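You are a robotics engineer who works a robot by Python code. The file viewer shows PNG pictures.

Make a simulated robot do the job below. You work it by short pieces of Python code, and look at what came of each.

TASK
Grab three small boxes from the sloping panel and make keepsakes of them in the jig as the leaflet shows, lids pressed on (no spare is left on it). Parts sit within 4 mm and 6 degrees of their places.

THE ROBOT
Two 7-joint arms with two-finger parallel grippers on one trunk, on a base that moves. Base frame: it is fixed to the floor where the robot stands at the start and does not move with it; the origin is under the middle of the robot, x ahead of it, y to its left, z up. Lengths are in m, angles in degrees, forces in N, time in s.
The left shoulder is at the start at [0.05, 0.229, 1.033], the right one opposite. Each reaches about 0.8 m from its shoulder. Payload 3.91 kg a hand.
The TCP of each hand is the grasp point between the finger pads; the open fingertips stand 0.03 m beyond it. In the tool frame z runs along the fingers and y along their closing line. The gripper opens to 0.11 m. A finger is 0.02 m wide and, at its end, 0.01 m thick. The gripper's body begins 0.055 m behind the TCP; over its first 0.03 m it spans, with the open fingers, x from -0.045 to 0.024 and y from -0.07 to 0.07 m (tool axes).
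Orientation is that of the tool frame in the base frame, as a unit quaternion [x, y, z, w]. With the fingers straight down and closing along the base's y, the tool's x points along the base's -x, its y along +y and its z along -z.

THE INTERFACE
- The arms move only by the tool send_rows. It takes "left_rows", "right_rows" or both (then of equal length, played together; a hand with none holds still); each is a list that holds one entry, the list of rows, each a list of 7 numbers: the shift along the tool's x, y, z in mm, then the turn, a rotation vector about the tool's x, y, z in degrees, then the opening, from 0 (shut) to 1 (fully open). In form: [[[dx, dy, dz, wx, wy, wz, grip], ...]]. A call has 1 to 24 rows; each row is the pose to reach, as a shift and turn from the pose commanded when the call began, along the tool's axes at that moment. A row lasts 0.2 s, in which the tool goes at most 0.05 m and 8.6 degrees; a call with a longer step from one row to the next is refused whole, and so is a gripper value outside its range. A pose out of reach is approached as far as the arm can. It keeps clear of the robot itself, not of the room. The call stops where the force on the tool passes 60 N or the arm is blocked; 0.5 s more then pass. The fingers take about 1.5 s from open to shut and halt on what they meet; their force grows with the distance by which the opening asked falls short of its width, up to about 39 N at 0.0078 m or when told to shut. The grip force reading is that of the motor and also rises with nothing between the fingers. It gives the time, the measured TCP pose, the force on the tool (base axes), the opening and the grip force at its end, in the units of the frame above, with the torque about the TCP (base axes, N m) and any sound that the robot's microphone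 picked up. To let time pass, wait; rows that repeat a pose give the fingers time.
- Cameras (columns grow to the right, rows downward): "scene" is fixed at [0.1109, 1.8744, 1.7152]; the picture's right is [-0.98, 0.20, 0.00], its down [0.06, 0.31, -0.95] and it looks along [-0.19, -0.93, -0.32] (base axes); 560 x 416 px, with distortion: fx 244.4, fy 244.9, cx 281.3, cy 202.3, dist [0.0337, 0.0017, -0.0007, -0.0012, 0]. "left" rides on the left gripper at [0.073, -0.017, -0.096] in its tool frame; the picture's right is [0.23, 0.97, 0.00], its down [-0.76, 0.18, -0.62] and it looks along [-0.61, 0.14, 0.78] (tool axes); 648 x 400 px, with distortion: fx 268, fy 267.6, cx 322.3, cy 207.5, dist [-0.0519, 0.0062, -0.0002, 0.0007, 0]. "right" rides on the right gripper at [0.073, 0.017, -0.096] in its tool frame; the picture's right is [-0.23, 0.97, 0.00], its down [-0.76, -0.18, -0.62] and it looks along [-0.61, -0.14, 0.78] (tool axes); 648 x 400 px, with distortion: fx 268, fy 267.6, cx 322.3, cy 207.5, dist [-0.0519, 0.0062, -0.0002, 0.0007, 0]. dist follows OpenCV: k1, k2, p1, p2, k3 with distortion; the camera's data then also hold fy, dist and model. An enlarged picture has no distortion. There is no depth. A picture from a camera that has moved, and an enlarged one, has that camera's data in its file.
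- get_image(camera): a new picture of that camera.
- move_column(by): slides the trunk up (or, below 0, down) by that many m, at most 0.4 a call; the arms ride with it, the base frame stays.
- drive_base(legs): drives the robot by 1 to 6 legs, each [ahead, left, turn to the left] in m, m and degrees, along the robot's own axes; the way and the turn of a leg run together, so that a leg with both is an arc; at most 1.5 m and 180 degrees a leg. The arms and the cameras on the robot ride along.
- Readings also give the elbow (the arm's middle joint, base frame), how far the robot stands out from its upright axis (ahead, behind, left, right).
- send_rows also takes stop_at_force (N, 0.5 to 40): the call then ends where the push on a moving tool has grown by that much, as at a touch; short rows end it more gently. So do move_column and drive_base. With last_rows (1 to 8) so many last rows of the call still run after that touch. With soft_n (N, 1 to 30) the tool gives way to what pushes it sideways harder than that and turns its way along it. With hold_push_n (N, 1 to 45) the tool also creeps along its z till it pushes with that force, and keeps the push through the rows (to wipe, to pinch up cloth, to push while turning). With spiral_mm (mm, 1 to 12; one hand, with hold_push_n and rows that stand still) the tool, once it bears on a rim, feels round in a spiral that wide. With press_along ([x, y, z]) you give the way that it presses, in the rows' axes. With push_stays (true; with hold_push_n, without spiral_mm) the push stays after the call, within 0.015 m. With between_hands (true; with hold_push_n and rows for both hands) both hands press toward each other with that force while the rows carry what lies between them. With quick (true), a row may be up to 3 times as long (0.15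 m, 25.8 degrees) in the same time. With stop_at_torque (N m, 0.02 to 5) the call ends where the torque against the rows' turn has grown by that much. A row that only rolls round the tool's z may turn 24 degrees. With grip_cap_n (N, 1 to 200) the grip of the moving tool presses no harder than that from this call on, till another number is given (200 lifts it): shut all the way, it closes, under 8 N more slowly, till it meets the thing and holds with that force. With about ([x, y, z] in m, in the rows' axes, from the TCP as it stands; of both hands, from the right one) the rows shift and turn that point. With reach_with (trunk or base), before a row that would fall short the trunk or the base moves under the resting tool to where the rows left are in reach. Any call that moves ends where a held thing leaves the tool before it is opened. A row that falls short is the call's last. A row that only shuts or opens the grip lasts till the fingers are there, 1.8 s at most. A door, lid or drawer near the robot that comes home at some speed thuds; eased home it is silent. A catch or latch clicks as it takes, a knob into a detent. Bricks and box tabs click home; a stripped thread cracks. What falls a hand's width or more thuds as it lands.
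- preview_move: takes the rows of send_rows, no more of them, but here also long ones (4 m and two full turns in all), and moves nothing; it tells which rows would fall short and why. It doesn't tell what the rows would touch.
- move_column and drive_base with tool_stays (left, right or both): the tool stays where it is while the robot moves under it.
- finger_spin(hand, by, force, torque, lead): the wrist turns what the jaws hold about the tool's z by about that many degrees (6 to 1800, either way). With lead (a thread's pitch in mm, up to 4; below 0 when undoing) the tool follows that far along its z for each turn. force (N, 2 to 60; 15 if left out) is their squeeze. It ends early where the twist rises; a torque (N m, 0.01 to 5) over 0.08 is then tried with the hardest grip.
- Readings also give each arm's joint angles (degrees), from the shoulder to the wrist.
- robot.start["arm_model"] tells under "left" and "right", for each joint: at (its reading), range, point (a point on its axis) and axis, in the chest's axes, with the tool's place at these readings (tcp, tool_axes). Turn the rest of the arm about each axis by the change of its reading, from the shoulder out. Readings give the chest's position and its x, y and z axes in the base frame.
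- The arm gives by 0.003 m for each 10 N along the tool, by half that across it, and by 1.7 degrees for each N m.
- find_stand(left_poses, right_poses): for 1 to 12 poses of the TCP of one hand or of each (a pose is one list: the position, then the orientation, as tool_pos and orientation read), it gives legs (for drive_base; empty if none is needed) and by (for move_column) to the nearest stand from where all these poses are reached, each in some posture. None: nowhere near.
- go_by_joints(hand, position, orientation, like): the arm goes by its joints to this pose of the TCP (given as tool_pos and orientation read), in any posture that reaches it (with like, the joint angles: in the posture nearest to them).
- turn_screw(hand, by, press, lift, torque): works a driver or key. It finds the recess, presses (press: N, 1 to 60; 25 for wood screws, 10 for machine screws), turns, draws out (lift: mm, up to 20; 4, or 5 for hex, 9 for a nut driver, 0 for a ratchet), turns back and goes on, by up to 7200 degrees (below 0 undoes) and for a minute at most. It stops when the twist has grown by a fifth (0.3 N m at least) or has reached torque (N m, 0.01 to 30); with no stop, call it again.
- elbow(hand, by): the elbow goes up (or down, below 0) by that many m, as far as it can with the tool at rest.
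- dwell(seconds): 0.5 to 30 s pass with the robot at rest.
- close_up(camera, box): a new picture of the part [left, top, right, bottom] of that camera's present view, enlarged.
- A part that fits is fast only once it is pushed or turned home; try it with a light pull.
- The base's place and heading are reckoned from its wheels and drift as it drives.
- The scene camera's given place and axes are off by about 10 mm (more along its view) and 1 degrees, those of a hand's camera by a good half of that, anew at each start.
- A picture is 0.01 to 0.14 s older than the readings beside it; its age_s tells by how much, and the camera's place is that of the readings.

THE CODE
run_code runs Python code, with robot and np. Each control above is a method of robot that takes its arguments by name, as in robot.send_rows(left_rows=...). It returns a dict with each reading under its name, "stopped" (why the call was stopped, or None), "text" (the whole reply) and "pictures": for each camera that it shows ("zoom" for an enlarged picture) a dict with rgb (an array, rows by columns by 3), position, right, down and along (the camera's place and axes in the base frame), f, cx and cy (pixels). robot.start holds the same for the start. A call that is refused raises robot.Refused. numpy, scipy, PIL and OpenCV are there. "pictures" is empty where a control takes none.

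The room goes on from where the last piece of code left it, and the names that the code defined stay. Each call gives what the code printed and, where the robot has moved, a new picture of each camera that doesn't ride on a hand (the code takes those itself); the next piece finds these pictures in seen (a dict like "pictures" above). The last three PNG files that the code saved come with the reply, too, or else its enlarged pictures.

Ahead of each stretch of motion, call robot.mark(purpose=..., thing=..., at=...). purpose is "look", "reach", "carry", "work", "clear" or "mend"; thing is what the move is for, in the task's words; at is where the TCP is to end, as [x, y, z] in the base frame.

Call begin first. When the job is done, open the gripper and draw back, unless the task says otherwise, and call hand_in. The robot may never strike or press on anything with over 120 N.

Request:
begin()

```text
The code runs in /workdir/runs/start0.
time_s: 0.0
left_tool_pos: [0.4408, 0.2252, 1.0913]
left_orientation: [-0.001, 1.0, -0.001, 0.0]
left_force: [0.1, -0.5, -0.7]
left_torque: [0.02, 0.0, 0.01]
left_grip_width: 0.1102
left_grasp_force: 0.1
left_joint angles: [117.7, 42.9, -83.2, 89.1, 111.7, -115.2, 52.3]
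left_elbow: [0.2665, 0.4259, 1.147]
right_tool_pos: [0.3829, -0.1642, 1.0666]
right_orientation: [-0.001, 1.0, 0.0, 0.0]
right_force: [0.6, 1.3, 0.2]
right_torque: [0.01, -0.01, -0.02]
right_grip_width: 0.1099
right_grasp_force: 0.1
right_joint angles: [109.0, 40.0, -71.2, 104.4, -66.1, 115.2, -107.7]
right_elbow: [0.2867, -0.4138, 1.1204]
trunk travel left (down, up): [-0.253, 0.25]
robot x, y, heading: [0.0006, -0.0008, -0.1]
stands out: [0.488, 0.295, 0.491, 0.482]
chest position: [-0.0001, 0.0, 1.0341]
chest axes: [[1.0, 0.0, 0.0], [0.0, 1.0, 0.0], [0.0, 0.0, 1.0]]
at 0 s; pictures: scene
```

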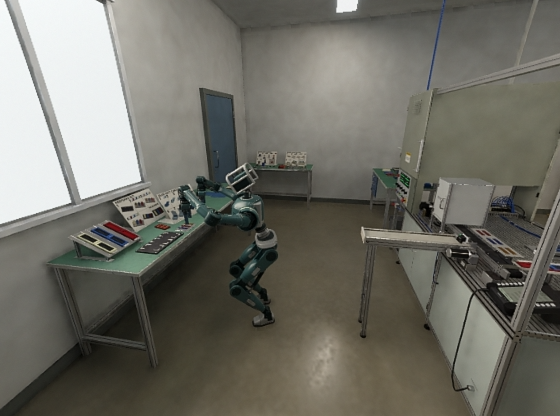

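```python
from PIL import Image
import json
def save(p,name,scale=1):
    im=Image.fromarray(p['rgb'])
    if scale!=1: im=im.resize((int(im.width*scale),int(im.height*scale)),Image.LANCZOS)
    im.save(name)
print({k:(v if k not in('pictures',) else None) for k,v in robot.start.items()})
z=robot.close_up(camera='scene',box=[50,170,230,290]); save(z['pictures']['zoom'],'z.png')
print({k:v for k,v in z['pictures']['zoom'].items() if k!='rgb'}, z['pictures']['zoom']['rgb'].shape)
L=robot.get_image(camera='left'); save(L['pictures']['left'],'l.png',2)
R=robot.get_image(camera='right'); save(R['pictures']['right'],'r.png',2)
print({k:v for k,v in L['pictures']['left'].items() if k!='rgb'})
```

```text
{'stopped': None, 'text': 'time_s: 0.0\nleft_tool_pos: [0.4408, 0.2252, 1.0913]\nleft_orientation: [-0.001, 1.0, -0.001, 0.0]\nleft_force: [0.1, -0.5, -0.7]\nleft_torque: [0.02, 0.0, 0.01]\nleft_grip_width: 0.1102\nleft_grasp_force: 0.1\nleft_joint angles: [117.7, 42.9, -83.2, 89.1, 111.7, -115.2, 52.3]\nleft_elbow: [0.2665, 0.4259, 1.147]\nright_tool_pos: [0.3829, -0.1642, 1.0666]\nright_orientation: [-0.001, 1.0, 0.0, 0.0]\nright_force: [0.6, 1.3, 0.2]\nright_torque: [0.01, -0.01, -0.02]\nright_grip_width: 0.1099\nright_grasp_force: 0.1\nright_joint angles: [109.0, 40.0, -71.2, 104.4, -66.1, 115.2, -107.7]\nright_elbow: [0.2867, -0.4138, 1.1204]\ntrunk travel left (down, up): [-0.253, 0.25]\nrobot x, y, heading: [0.0006, -0.0008, -0.1]\nstands out: [0.488, 0.295, 0.491, 0.482]\nchest position: [-0.0001, 0.0, 1.0341]\nchest axes: [[1.0, 0.0, 0.0], [0.0, 1.0, 0.0], [0.0, 0.0, 1.0]]', 'time_s': 0.0, 'left_tool_pos': [0.4408, 0.2252, 1.0913], 'left_orientation': [-0.001, 1.0, -0.001, 0.0], 'left_force': [0.1, -0.5, -0.7], 'left_torque': [0.02, 0.0, 0.01], 'left_grip_width': 0.1102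, 'left_grasp_force': 0.1, 'left_joint angles': [117.7, 42.9, -83.2, 89.1, 111.7, -115.2, 52.3], 'left_elbow': [0.2665, 0.4259, 1.147], 'right_tool_pos': [0.3829, -0.1642, 1.0666], 'right_orientation': [-0.001, 1.0, 0.0, 0.0], 'right_force': [0.6, 1.3, 0.2], 'right_torque': [0.01, -0.01, -0.02], 'right_grip_width': 0.1099, 'right_grasp_force': 0.1, 'right_joint angles': [109.0, 40.0, -71.2, 104.4, -66.1, 115.2, -107.7], 'right_elbow': [0.2867, -0.4138, 1.1204], 'trunk travel left (down, up)': [-0.253, 0.25], 'robot x, y, heading': [0.0006, -0.0008, -0.1], 'stands out': [0.488, 0.295, 0.491, 0.482], 'chest position': [-0.0001, 0.0, 1.0341], 'chest axes': [[1.0, 0.0, 0.0], [0.0, 1.0, 0.0], [0.0, 0.0, 1.0]], 'pictures': None, 'arm_model': {'left': {'at': [117.73, 42.93, -83.16, 89.05, 111.68, -115.17, 52.35], 'range': [[-66.0, 170.0], [-23.0, 147.0], [-147.0, 147.0], [2.0, 144.0], [-164.0, 164.0], [-115.0, 115.0], [-172.0, 172.0]], 'point': [[0.05, 0.1646, 0.0], [0.05, 0.229, 0.0], [0.1103, 0.2923, 0.0317], [0.2618, 0.4256, 0.114], [0.3277, 0.3708, 0.1616], [0.4407, 0.2248, 0.2484], [0.4407, 0.2247, 0.1934]], 'axis': [[0.0, -1.0, 0.0], [-0.4653, 0.0, 0.8851], [-0.6481, -0.6811, -0.3407], [0.5338, -0.0872, -0.8411], [-0.5538, 0.7156, -0.4256], [-0.791, -0.6118, 0.0006], [0.0002, 0.0007, 1.0]], 'slides': [False, False, False, False, False, False, False], 'tcp': [0.4407, 0.2246, 0.0584], 'tool_axes': [[-1.0, -0.0012, 0.0002], [-0.0012, 1.0, -0.0007], [-0.0002, -0.0007, -1.0]]}, 'right': {'at': [108.98, 40.02, -71.17, 104.43, -66.1, 115.16, -107.7], 'range': [[-66.0, 170.0], [-23.0, 147.0], [-147.0, 147.0], [2.0, 144.0], [-164.0, 164.0], [-115.0, 115.0], [-172.0, 172.0]], 'point': [[0.05, -0.1646, 0.0], [0.05, -0.229, 0.0], [0.1173, -0.2888, 0.0232], [0.2839, -0.4138, 0.0873],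 [0.3267, -0.3399, 0.1354], [0.3829, -0.164, 0.2222], [0.3829, -0.164, 0.1672]], 'axis': [[0.0, -1.0, 0.0], [0.3253, 0.0, -0.9456], [0.7242, -0.6431, 0.2491], [-0.5041, -0.2471, 0.8275], [0.2753, 0.8622, 0.4252], [-0.9526, 0.3042, 0.0001], [-0.0001, 0.0, -1.0]], 'slides': [False, False, False, False, False, False, False], 'tcp': [0.3829, -0.164, 0.0322], 'tool_axes': [[-1.0, 0.0001, 0.0001], [0.0001, 1.0, 0.0], [-0.0001, 0.0, -1.0]]}}}
{'position': array([0.1109, 1.8744, 1.7152]), 'right': array([-0.9804,  0.1969,  0.    ]), 'down': array([ 0.0625,  0.3111, -0.9483]), 'along': array([-0.1867, -0.9298, -0.3173]), 'f': 791.4, 'cx': 724.9, 'cy': 117.7, 'age_s': 0.074} (414, 560, 3)
{'position': array([0.3696, 0.2072, 1.1875]), 'right': array([-2.290e-01,  9.734e-01, -1.000e-04]), 'down': array([0.761 , 0.1791, 0.6235]), 'along': array([ 0.607 ,  0.1427, -0.7818]), 'f': 268.0, 'cx': 322.3, 'cy': 207.5, 'fy': 267.6, 'dist': array([-0.0519,  0.0062, -0.0002,  0.0007,  0.    ]), 'model': 'radial', 'age_s': 0.028}
at 0 s; pictures: z.png, l.png, r.png
```

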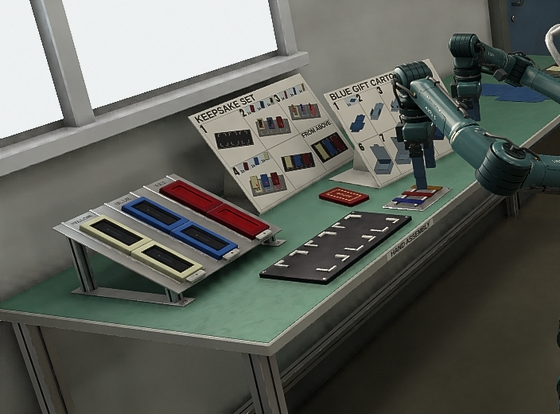

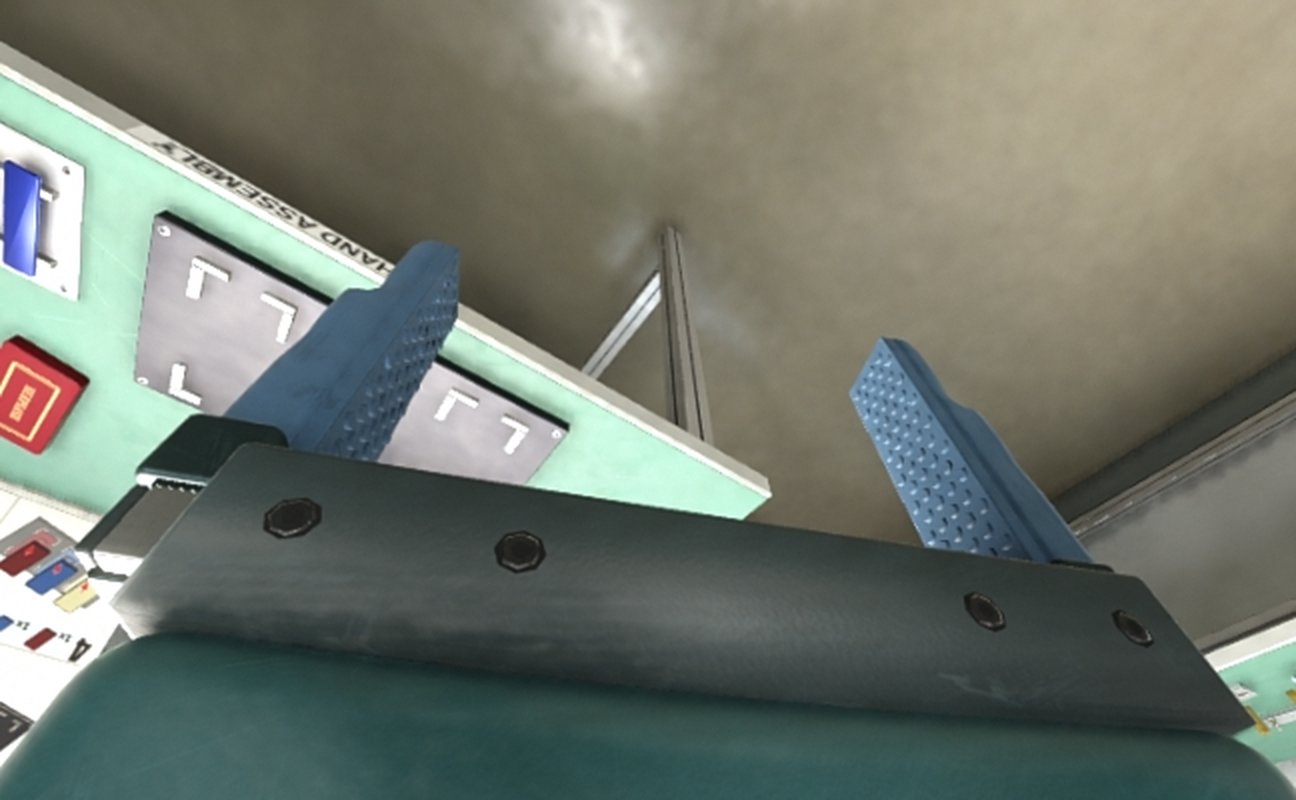

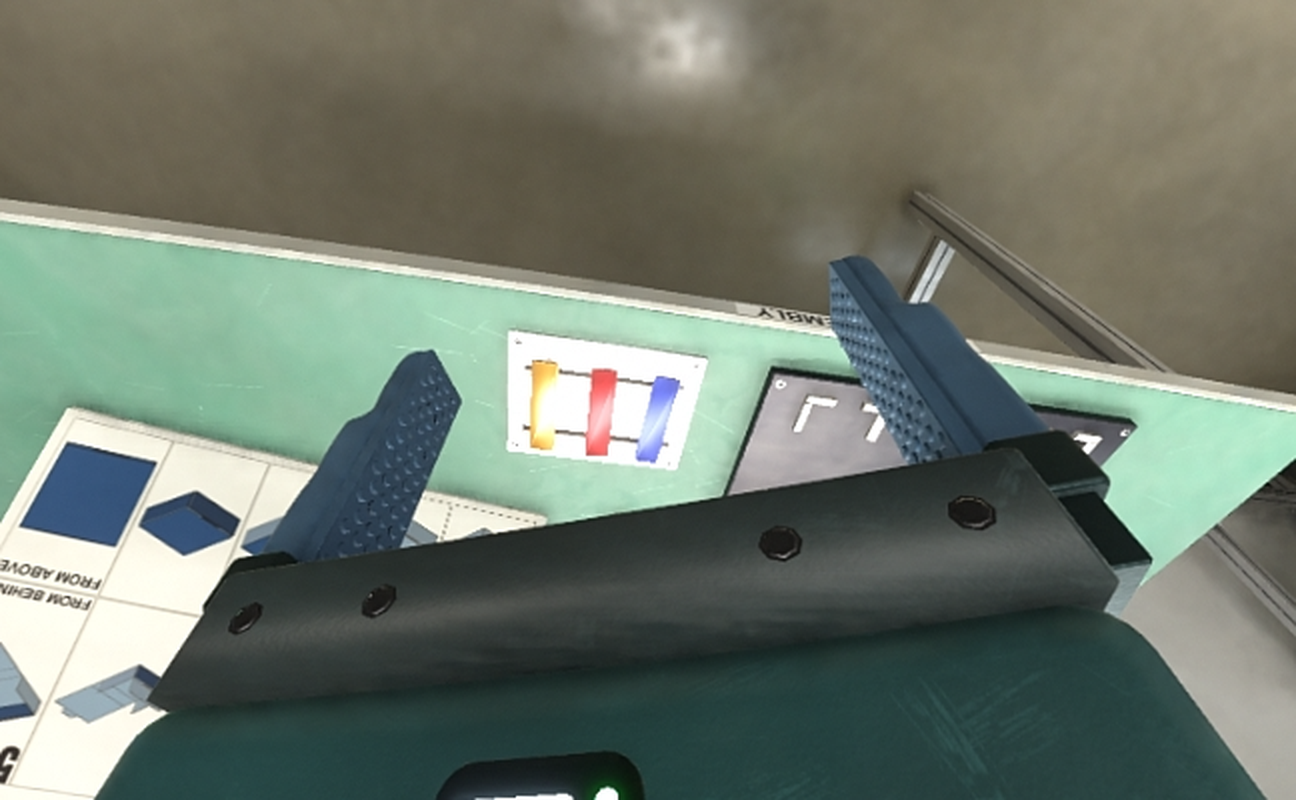

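```python
def zoom(cam,box,name,scale=2):
    z=robot.close_up(camera=cam,box=box); p=z['pictures']['zoom']; save(p,name,scale); return p
zl=zoom('scene',[108,183,172,235],'a.png',2.5)
zp=zoom('scene',[64,214,146,274],'b.png',2.5)
zj=zoom('scene',[130,212,200,262],'c.png',2.5)
```

```text
at 0 s; pictures: a.png, b.png, c.png
```

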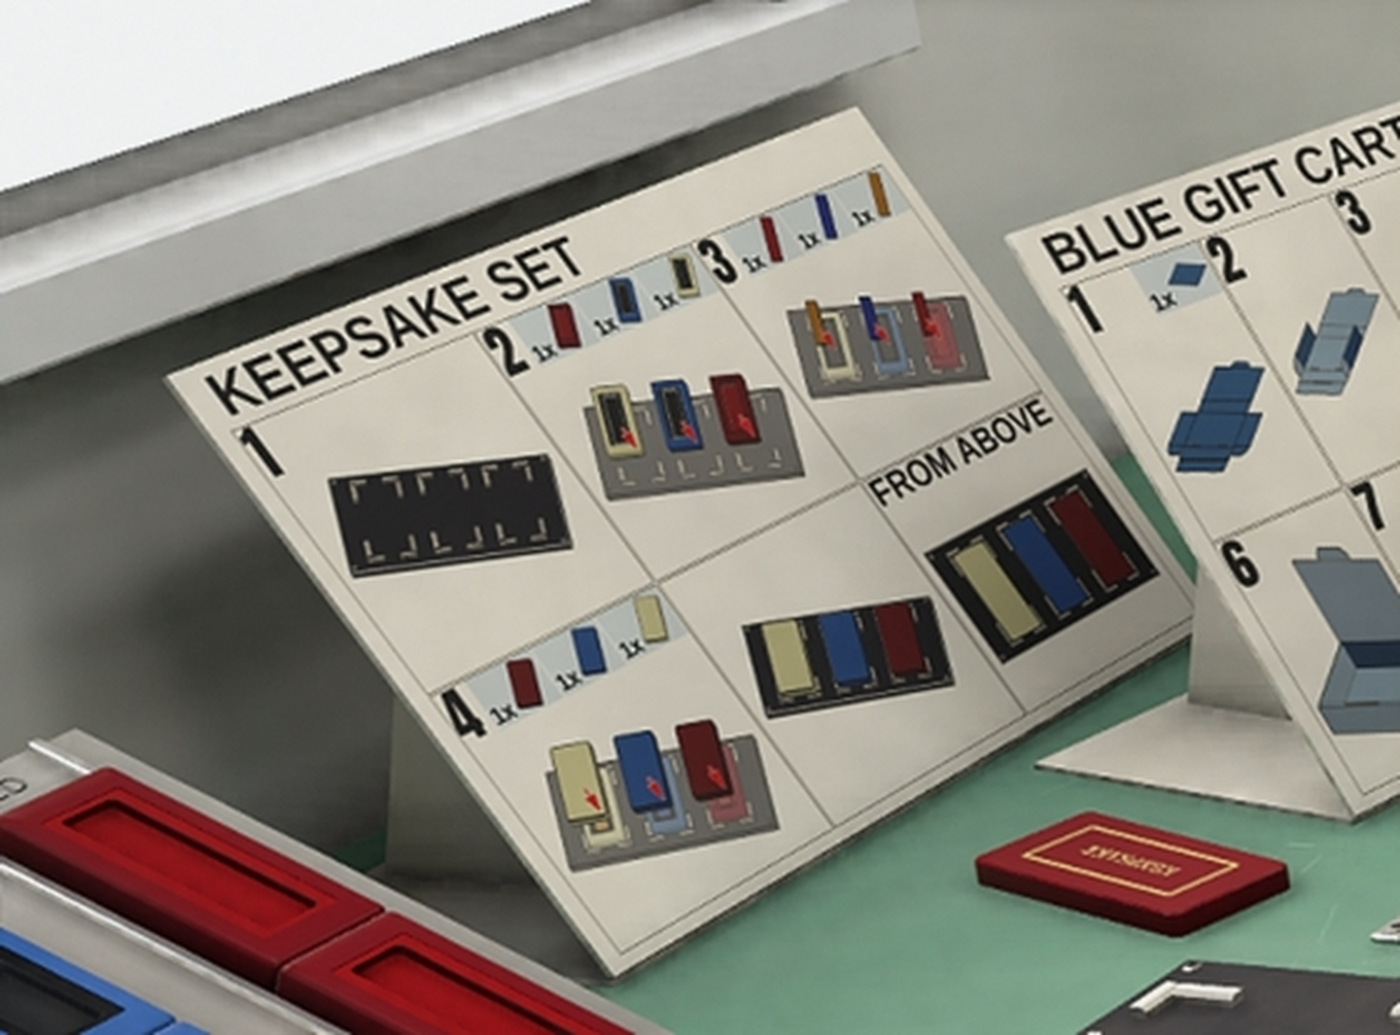

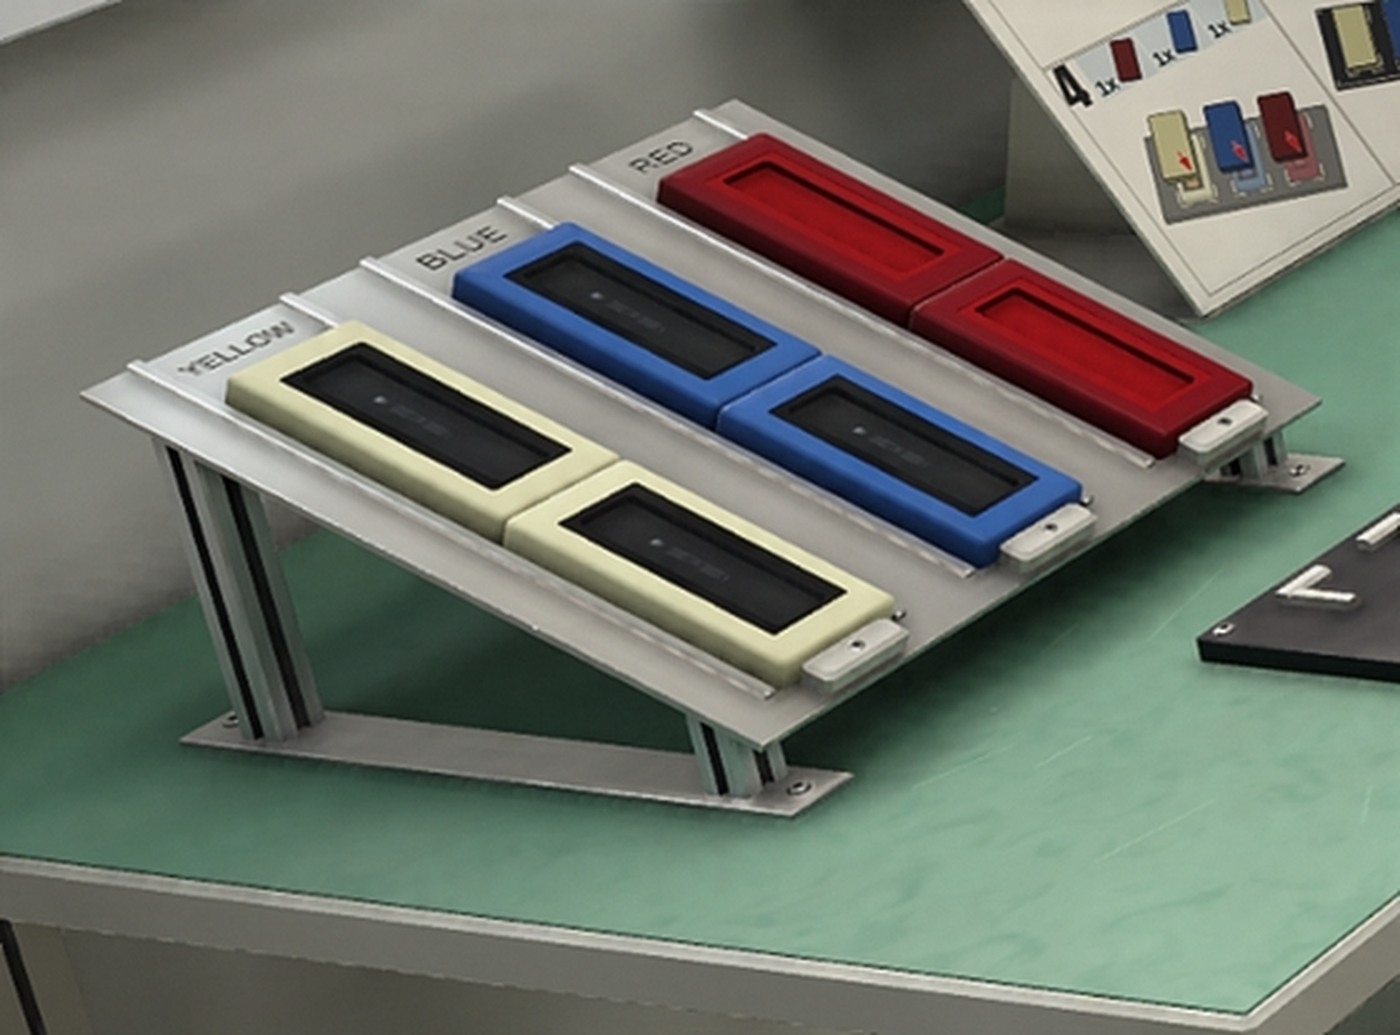

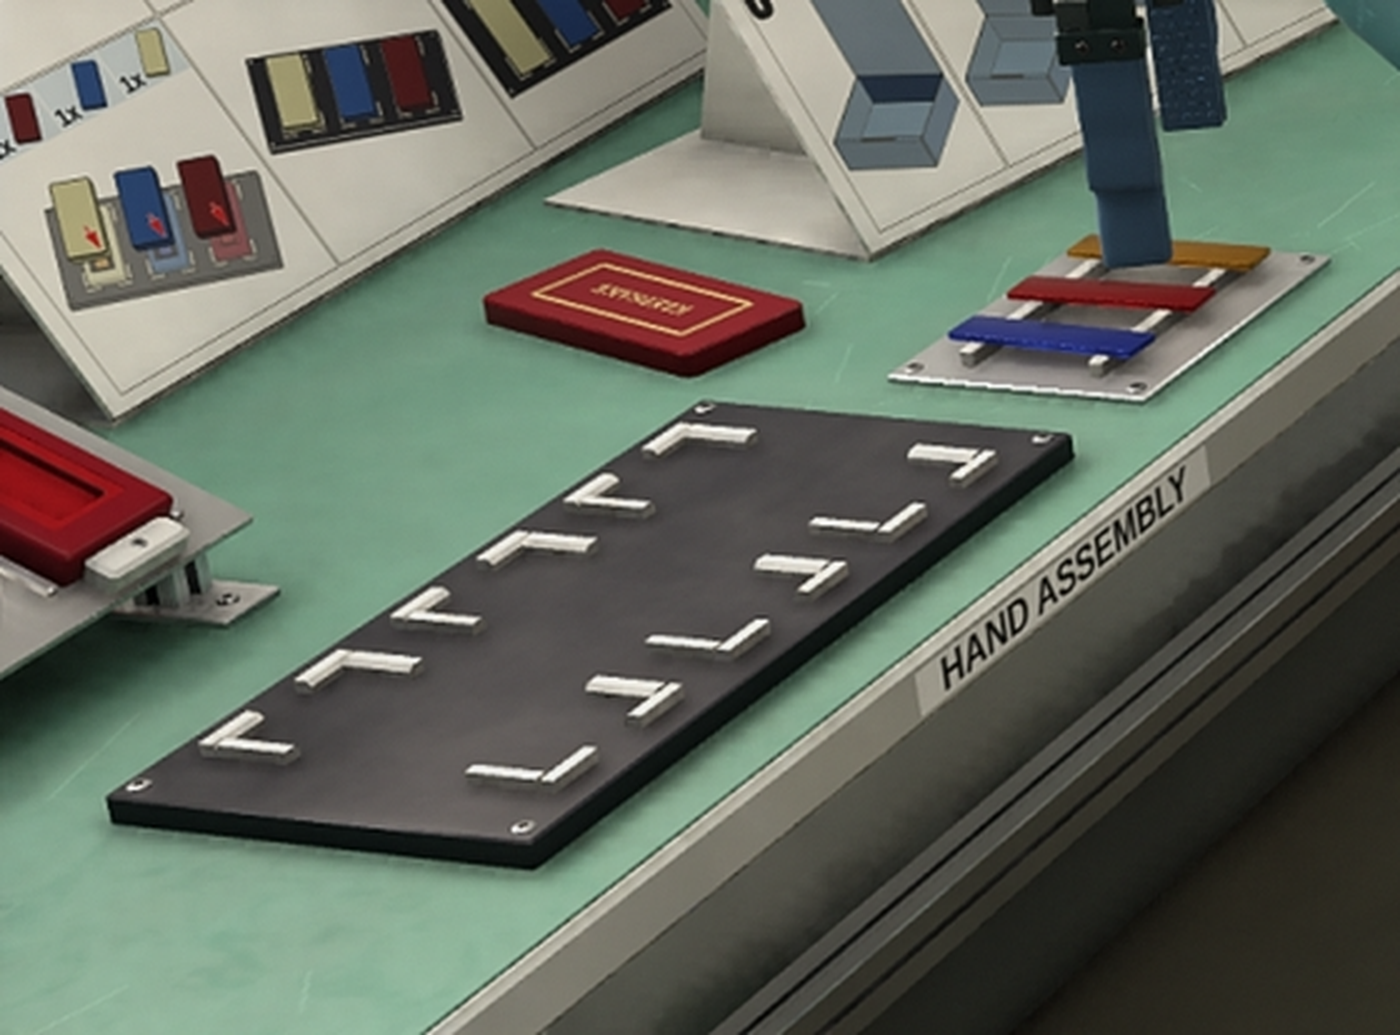

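```python
a=zoom('scene',[350,160,560,320],'a.png',2.5)
b=zoom('scene',[240,135,330,205],'b.png',2.5)
c=zoom('scene',[160,165,260,240],'c.png',2.5)
```

```text
at 0 s; pictures: a.png, b.png, c.png
```

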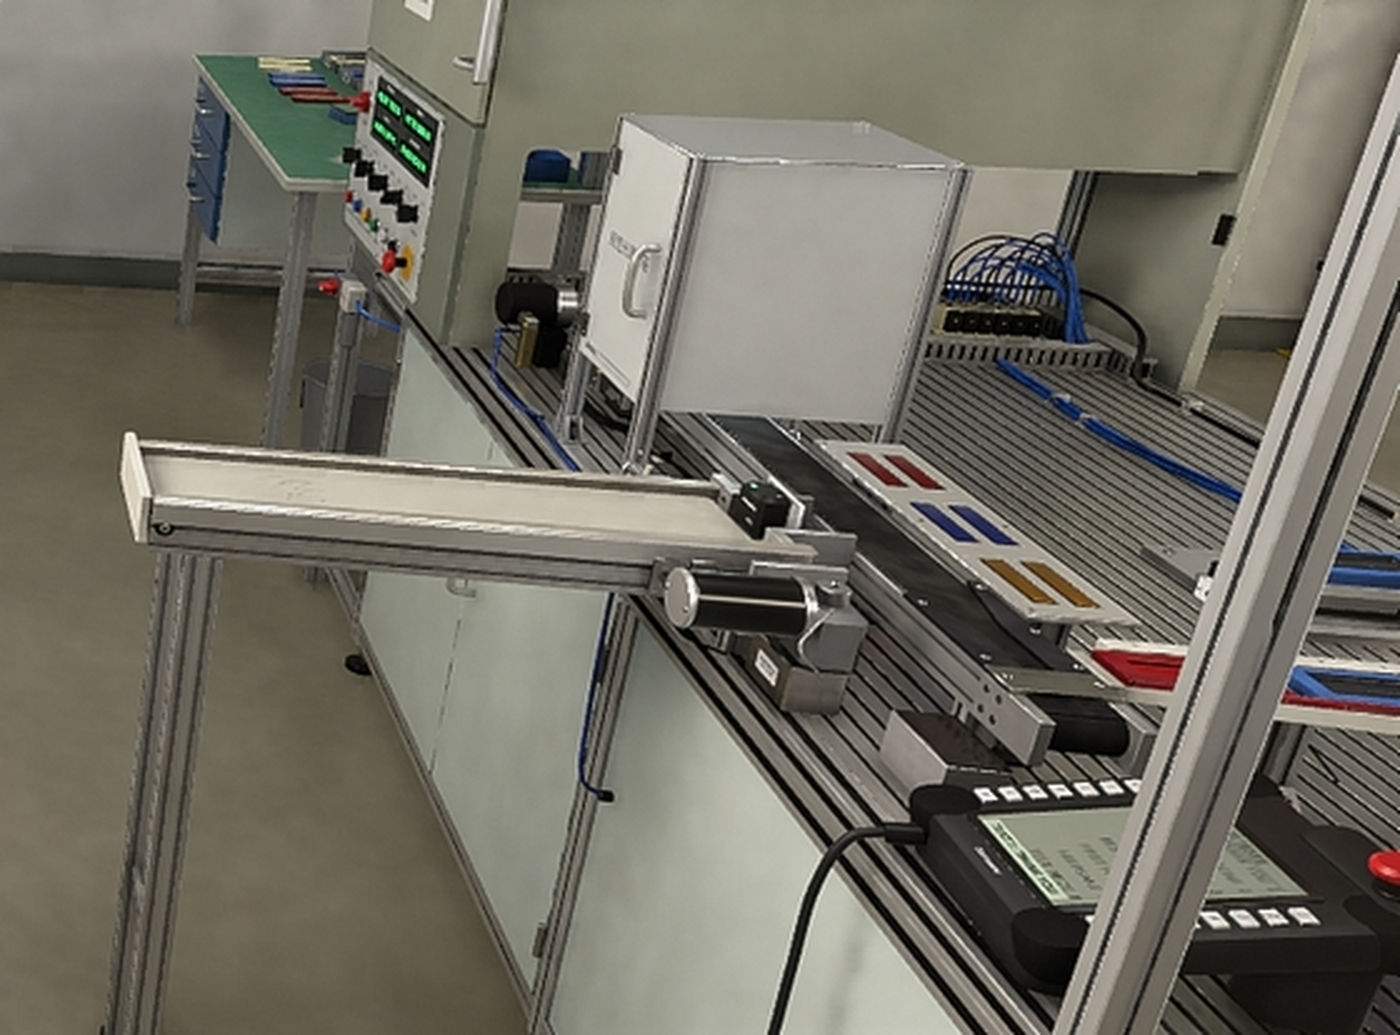

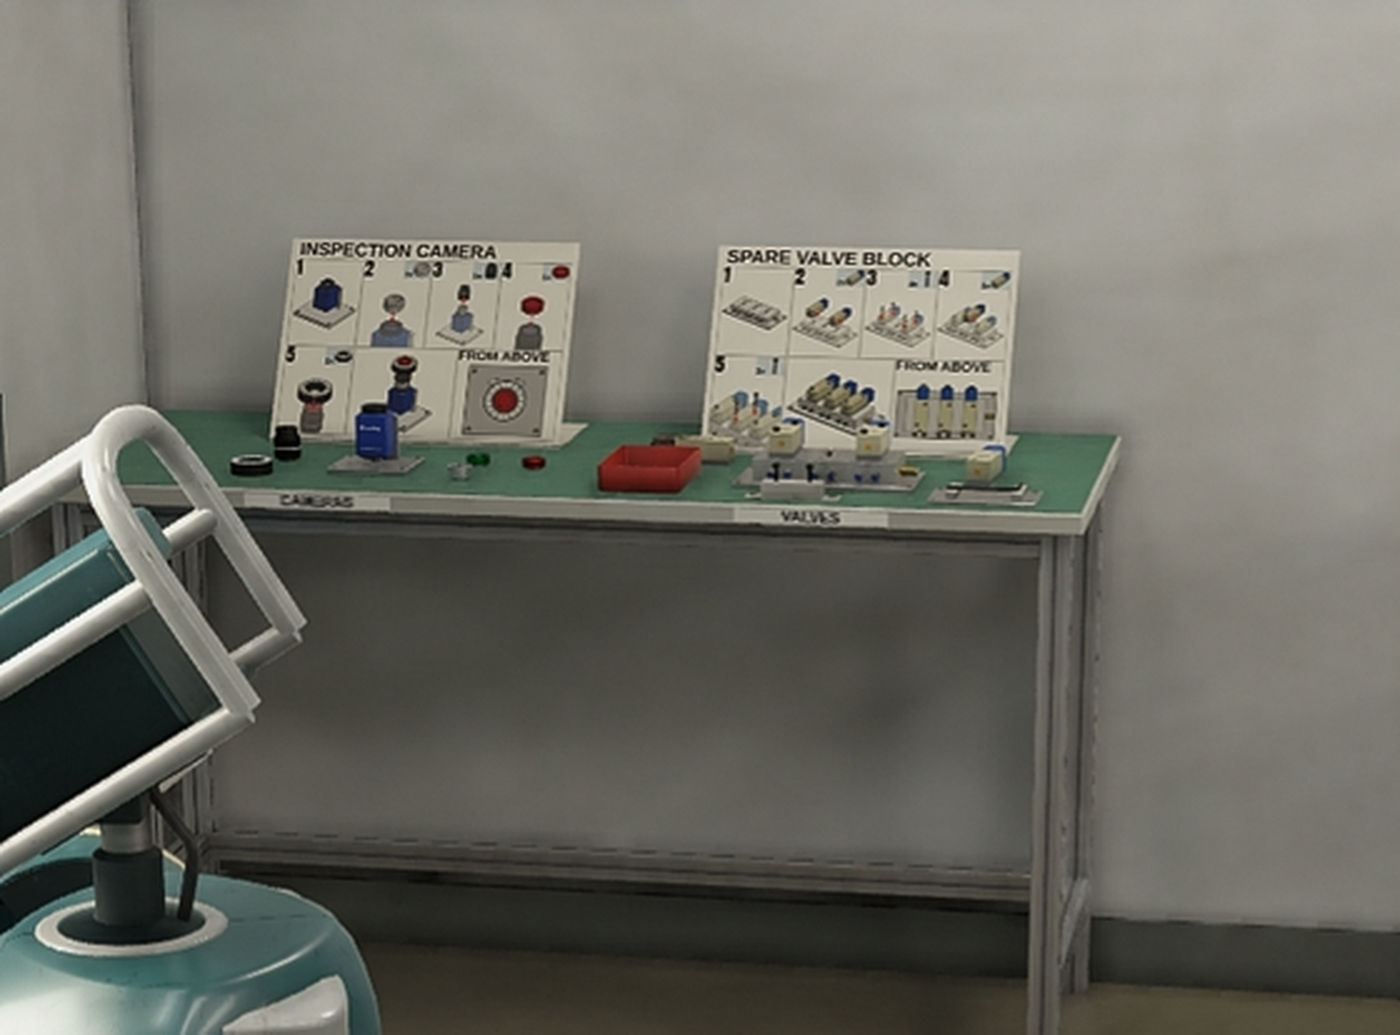

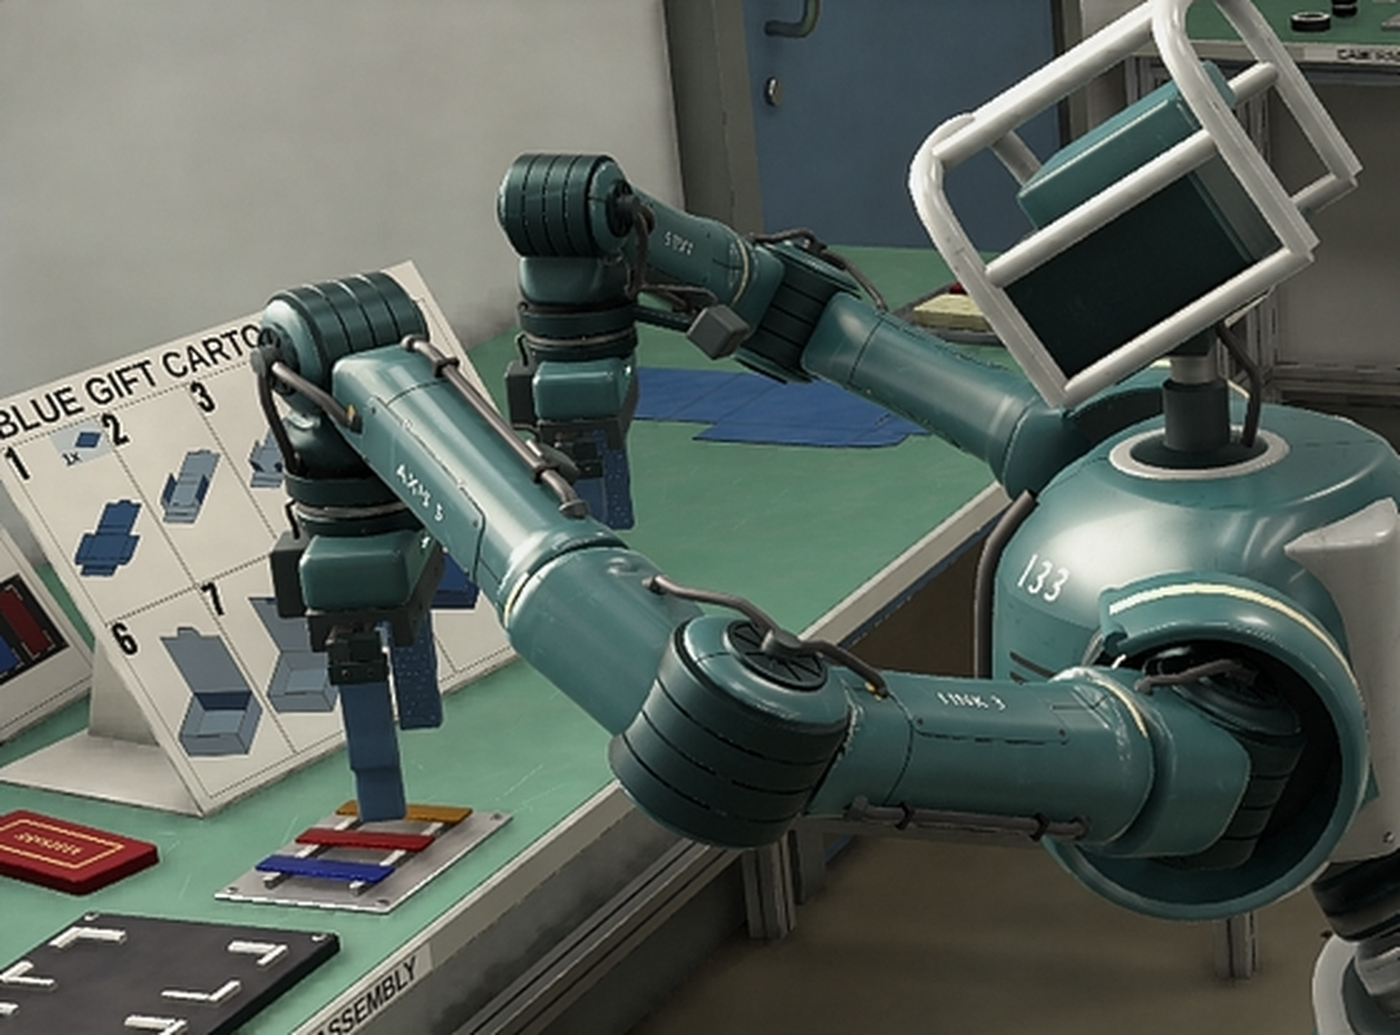

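```python
a=zoom('scene',[205,172,245,202],'a.png',2.5)
b=zoom('scene',[372,158,412,188],'b.png',2.5)
c=zoom('right',[0,60,200,260],'c.png',2)
```

```text
at 0 s; pictures: a.png, b.png, c.png
```

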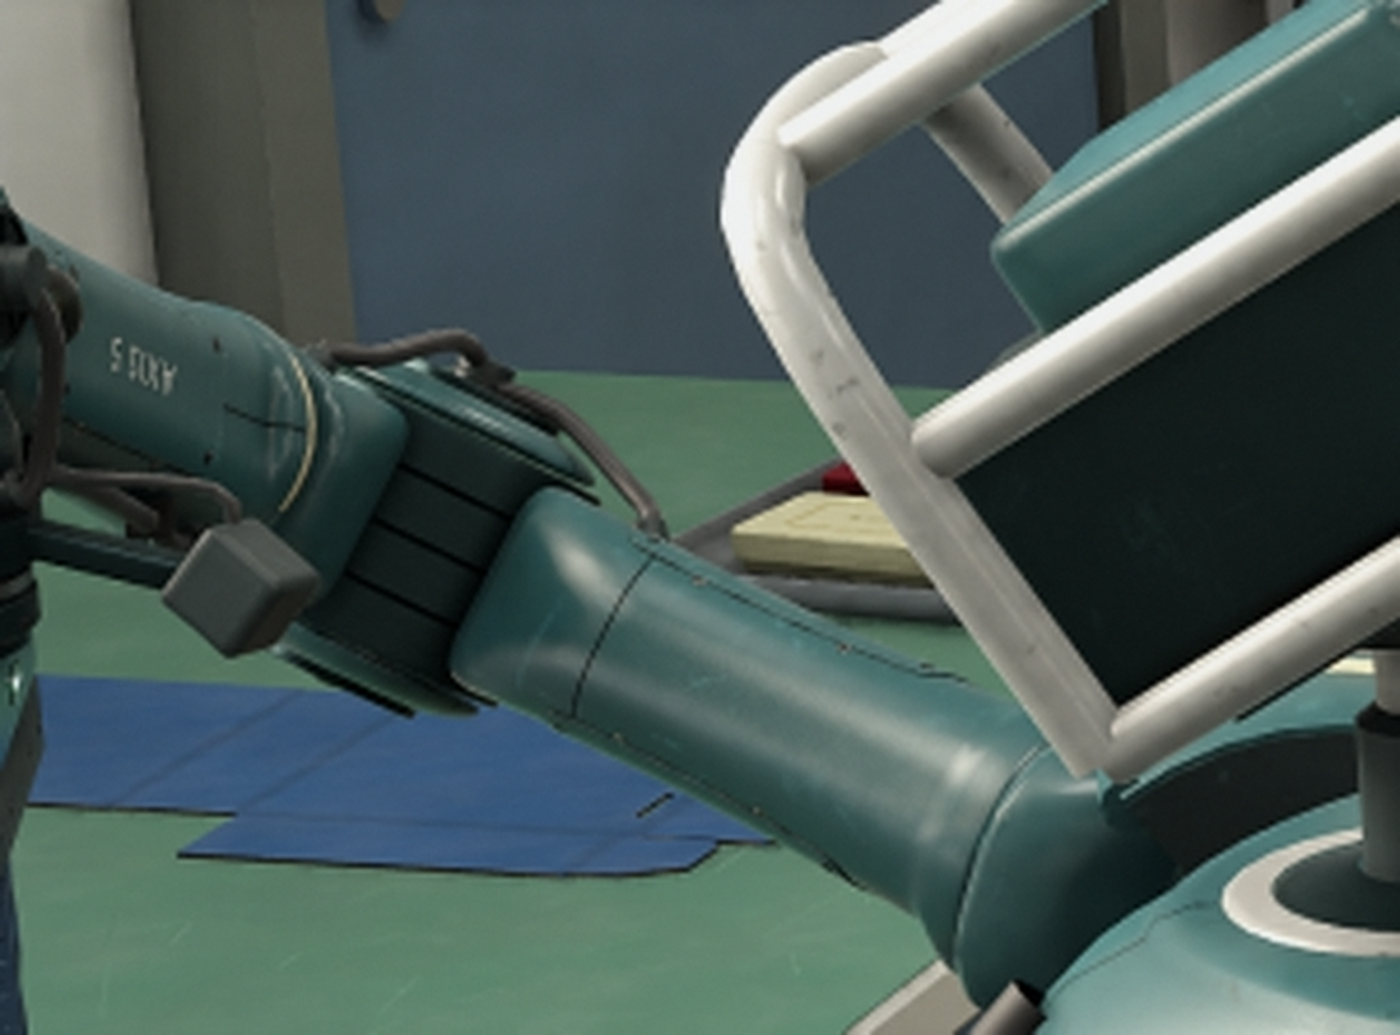

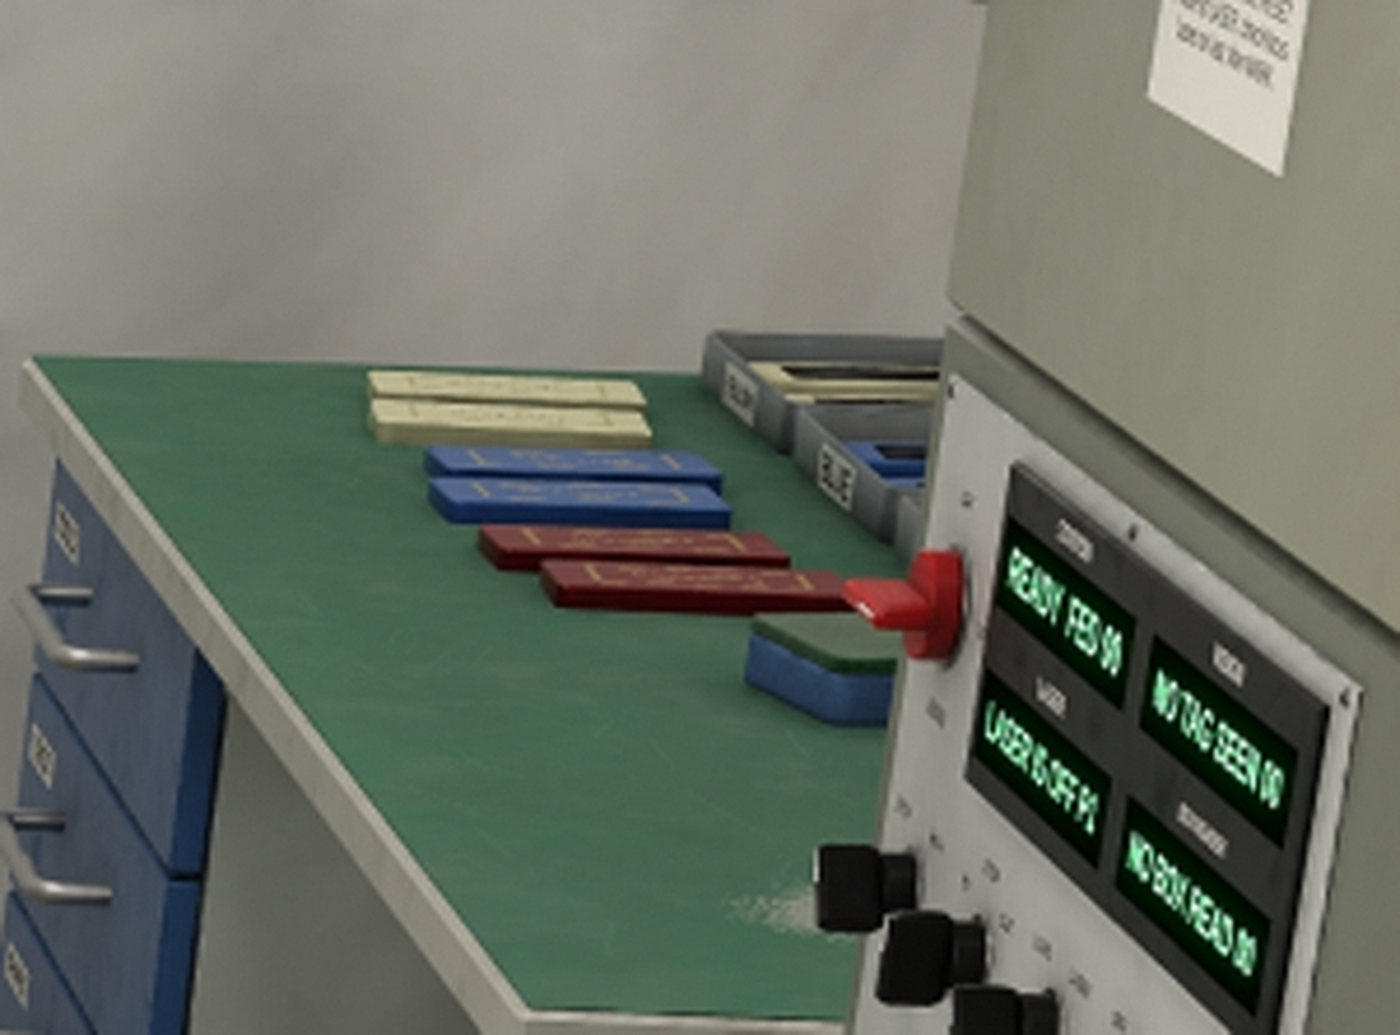

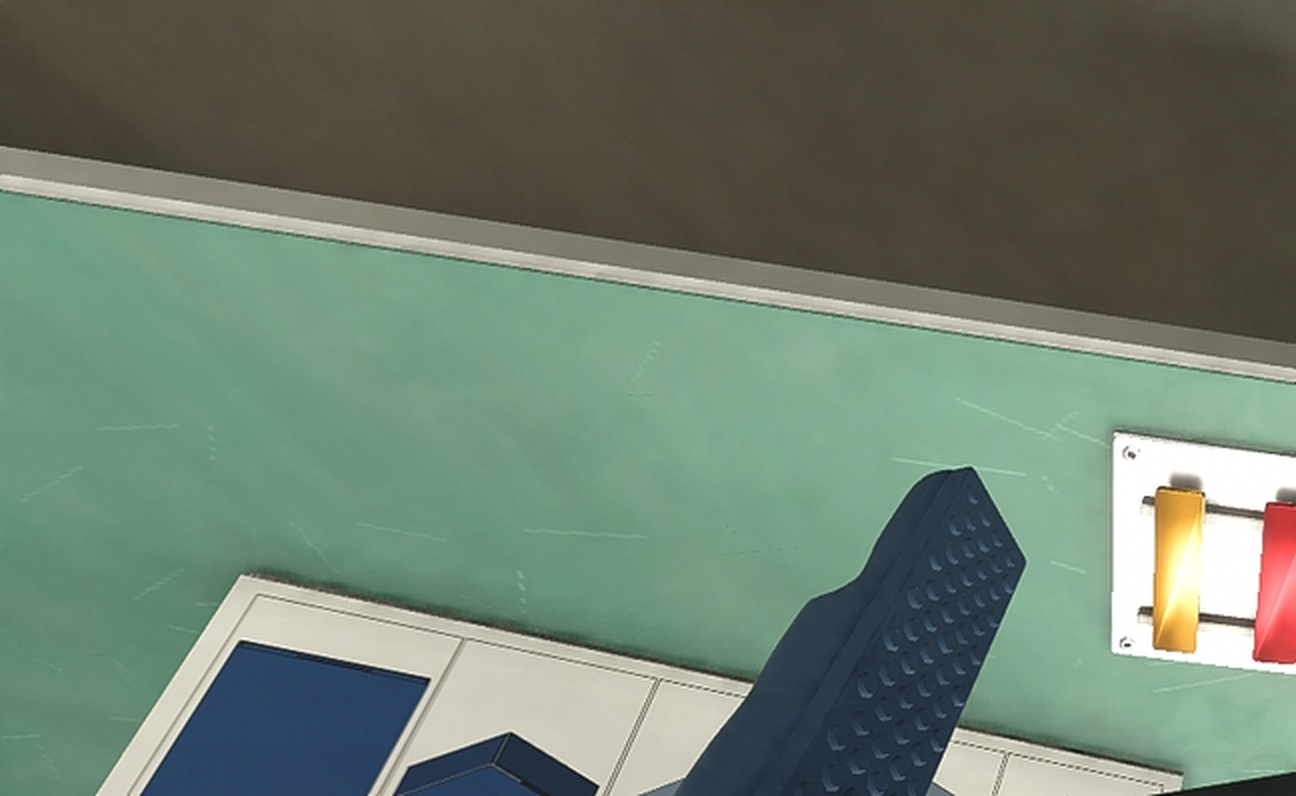

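```python
import cv2
from scipy.spatial.transform import Rotation as Rot
def ray(p,u,v):
    fx=p['f']; fy=p.get('fy',fx)
    if 'dist' in p and p['dist'] is not None:
        K=np.array([[fx,0,p['cx']],[0,fy,p['cy']],[0,0,1.]])
        x,y=cv2.undistortPoints(np.array([[[u,v]]],float),K,np.array(p['dist'],float))[0,0]
    else: x,y=(u-p['cx'])/fx,(v-p['cy'])/fy
    d=np.array(p['along'])+x*np.array(p['right'])+y*np.array(p['down'])
    return np.array(p['position'],float),d/np.linalg.norm(d)
def onz(p,u,v,z,s=1):
    o,d=ray(p,(u+.5)/s-.5,(v+.5)/s-.5); return o+d*(z-o[2])/d[2]
def tri(obs):
    A=np.zeros((3,3));b=np.zeros(3);rs=[]
    for p,u,v,s in obs:
        o,d=ray(p,(u+.5)/s-.5,(v+.5)/s-.5);M=np.eye(3)-np.outer(d,d);A+=M;b+=M@o;rs.append((o,M))
    x=np.linalg.solve(A,b); return x.round(4),[round(float(np.linalg.norm(M@(x-o))),4) for o,M in rs]
def proj(p,X,s=1):
    X=np.atleast_2d(X)-np.array(p['position']);zz=X@p['along'];x=X@p['right']/zz;y=X@p['down']/zz
    if 'dist' in p and p['dist'] is not None:
        k1,k2,p1,p2,k3=p['dist'];r=x*x+y*y;g=1+k1*r+k2*r*r
        x,y=x*g+2*p1*x*y+p2*(r+2*x*x),y*g+p1*(r+2*y*y)+2*p2*x*y
    return (np.c_[x*p['f']+p['cx'],y*p.get('fy',p['f'])+p['cy']]+.5)*s-.5
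np.set_printoptions(precision=4,suppress=True)
L0=L['pictures']['left'];R0=R['pictures']['right']
print('jig screw near right',tri([(zj,1043,438,2.5),(L0,163,231,2),(R0,781,384,2)]))
print('jig screw near left',tri([(zj,521,827,2.5),(L0,558,434,2),(R0,1125,433,2)]))
print('jig screw far right',tri([(zj,705,407,2.5),(L0,143,381,2)]))
print('rack screw near left',tri([(zj,1136,387,2.5),(L0,67,170,2),(R0,697,365,2)]))
print('L/R only',tri([(L0,163,231,2),(R0,781,384,2)]),tri([(L0,558,434,2),(R0,1125,433,2)]))
print('table corner',tri([(zp,1250,1017,2.5),(L0,770,494,2)]))
```

```text
jig screw near right (array([ 0.557 , -0.0969,  0.8297]), [0.0092, 0.0088, 0.0037])
jig screw near left (array([0.6786, 0.194 , 0.8286]), [0.0075, 0.0105, 0.0079])
jig screw far right (array([ 0.6856, -0.1302,  0.8455]), [0.006, 0.006])
rack screw near left (array([ 0.5303, -0.157 ,  0.8224]), [0.0085, 0.0076, 0.0031])
L/R only (array([ 0.5678, -0.0988,  0.8205]), [0.0013, 0.0013]) (array([0.7   , 0.2027, 0.8106]), [0.0017, 0.0017])
table corner (array([0.7181, 0.417 , 0.8208]), [0.0037, 0.0037])
at 0 s; pictures: none, as the robot has not moved
```

```python
def ortho(p,z,c,size,res,yaw=0):
    # picture: up = direction yaw (deg) in base frame, centre c, size=(w,h) m
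    w,h=int(size[0]/res),int(size[1]/res)
    a=np.radians(yaw);f=np.array([np.cos(a),np.sin(a)]);l=np.array([-np.sin(a),np.cos(a)])
    U,V=np.meshgrid(np.arange(w),np.arange(h))
    XY=np.array(c[:2])+((h/2-V)*res)[...,None]*f+((w/2-U)*res)[...,None]*l
    X=np.dstack([XY,np.full((h,w),z)]).reshape(-1,3)
    uv=proj(p,X).astype(np.float32)
    Xc=X-p['position'];zz=Xc@p['along'];bad=(zz<=0)|(np.hypot(Xc@p['right'],Xc@p['down'])>1.9*zz)
    uv[bad]=-10
    im=cv2.remap(p['rgb'],uv[:,0].reshape(h,w),uv[:,1].reshape(h,w),cv2.INTER_CUBIC)
    return im,(lambda u,v: np.array(c[:2])+(h/2-v)*res*f+(w/2-u)*res*l)
im,g=ortho(zj,0.835,[0.7,-0.05],(0.8,0.5),0.0006,-22)
Image.fromarray(im).save('a.png')
print('tray yellow',onz(a,735,530,0.85,2.5),onz(a,810,492,0.85,2.5),onz(a,900,545,0.85,2.5))
for u,v in [(372,422),(650,425),(440,500),(730,505),(553,585),(30,360),(530,1015)]: print(onz(b,u,v,0.84,2.5))
for u,v in [(485,298),(603,249),(803,303),(690,355)]: print(onz(zj,u,v,0.84,2.5))
d=zoom('scene',[460,215,560,320],'b.png',2.5)
e=zoom('left',[0,140,100,340],'c.png',2.5)
```

```text
tray yellow [ 0.2126 -1.4365  0.85  ] [ 0.1839 -1.4906  0.85  ] [ 0.149  -1.4007  0.85  ]
[-2.5862 -2.1372  0.84  ]
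[-2.7264 -2.1006  0.84  ]
[-2.5015 -1.9451  0.84  ]
[-2.6387 -1.9047  0.84  ]
[-2.4357 -1.75    0.84  ]
[-2.5032 -2.334   0.84  ]
[-1.9451 -1.0284  0.84  ]
[ 0.8004 -0.2657  0.84  ]
[ 0.7645 -0.3118  0.84  ]
[ 0.6661 -0.2334  0.84  ]
[ 0.7005 -0.1865  0.84  ]
at 0 s; pictures: a.png, b.png, c.png
```

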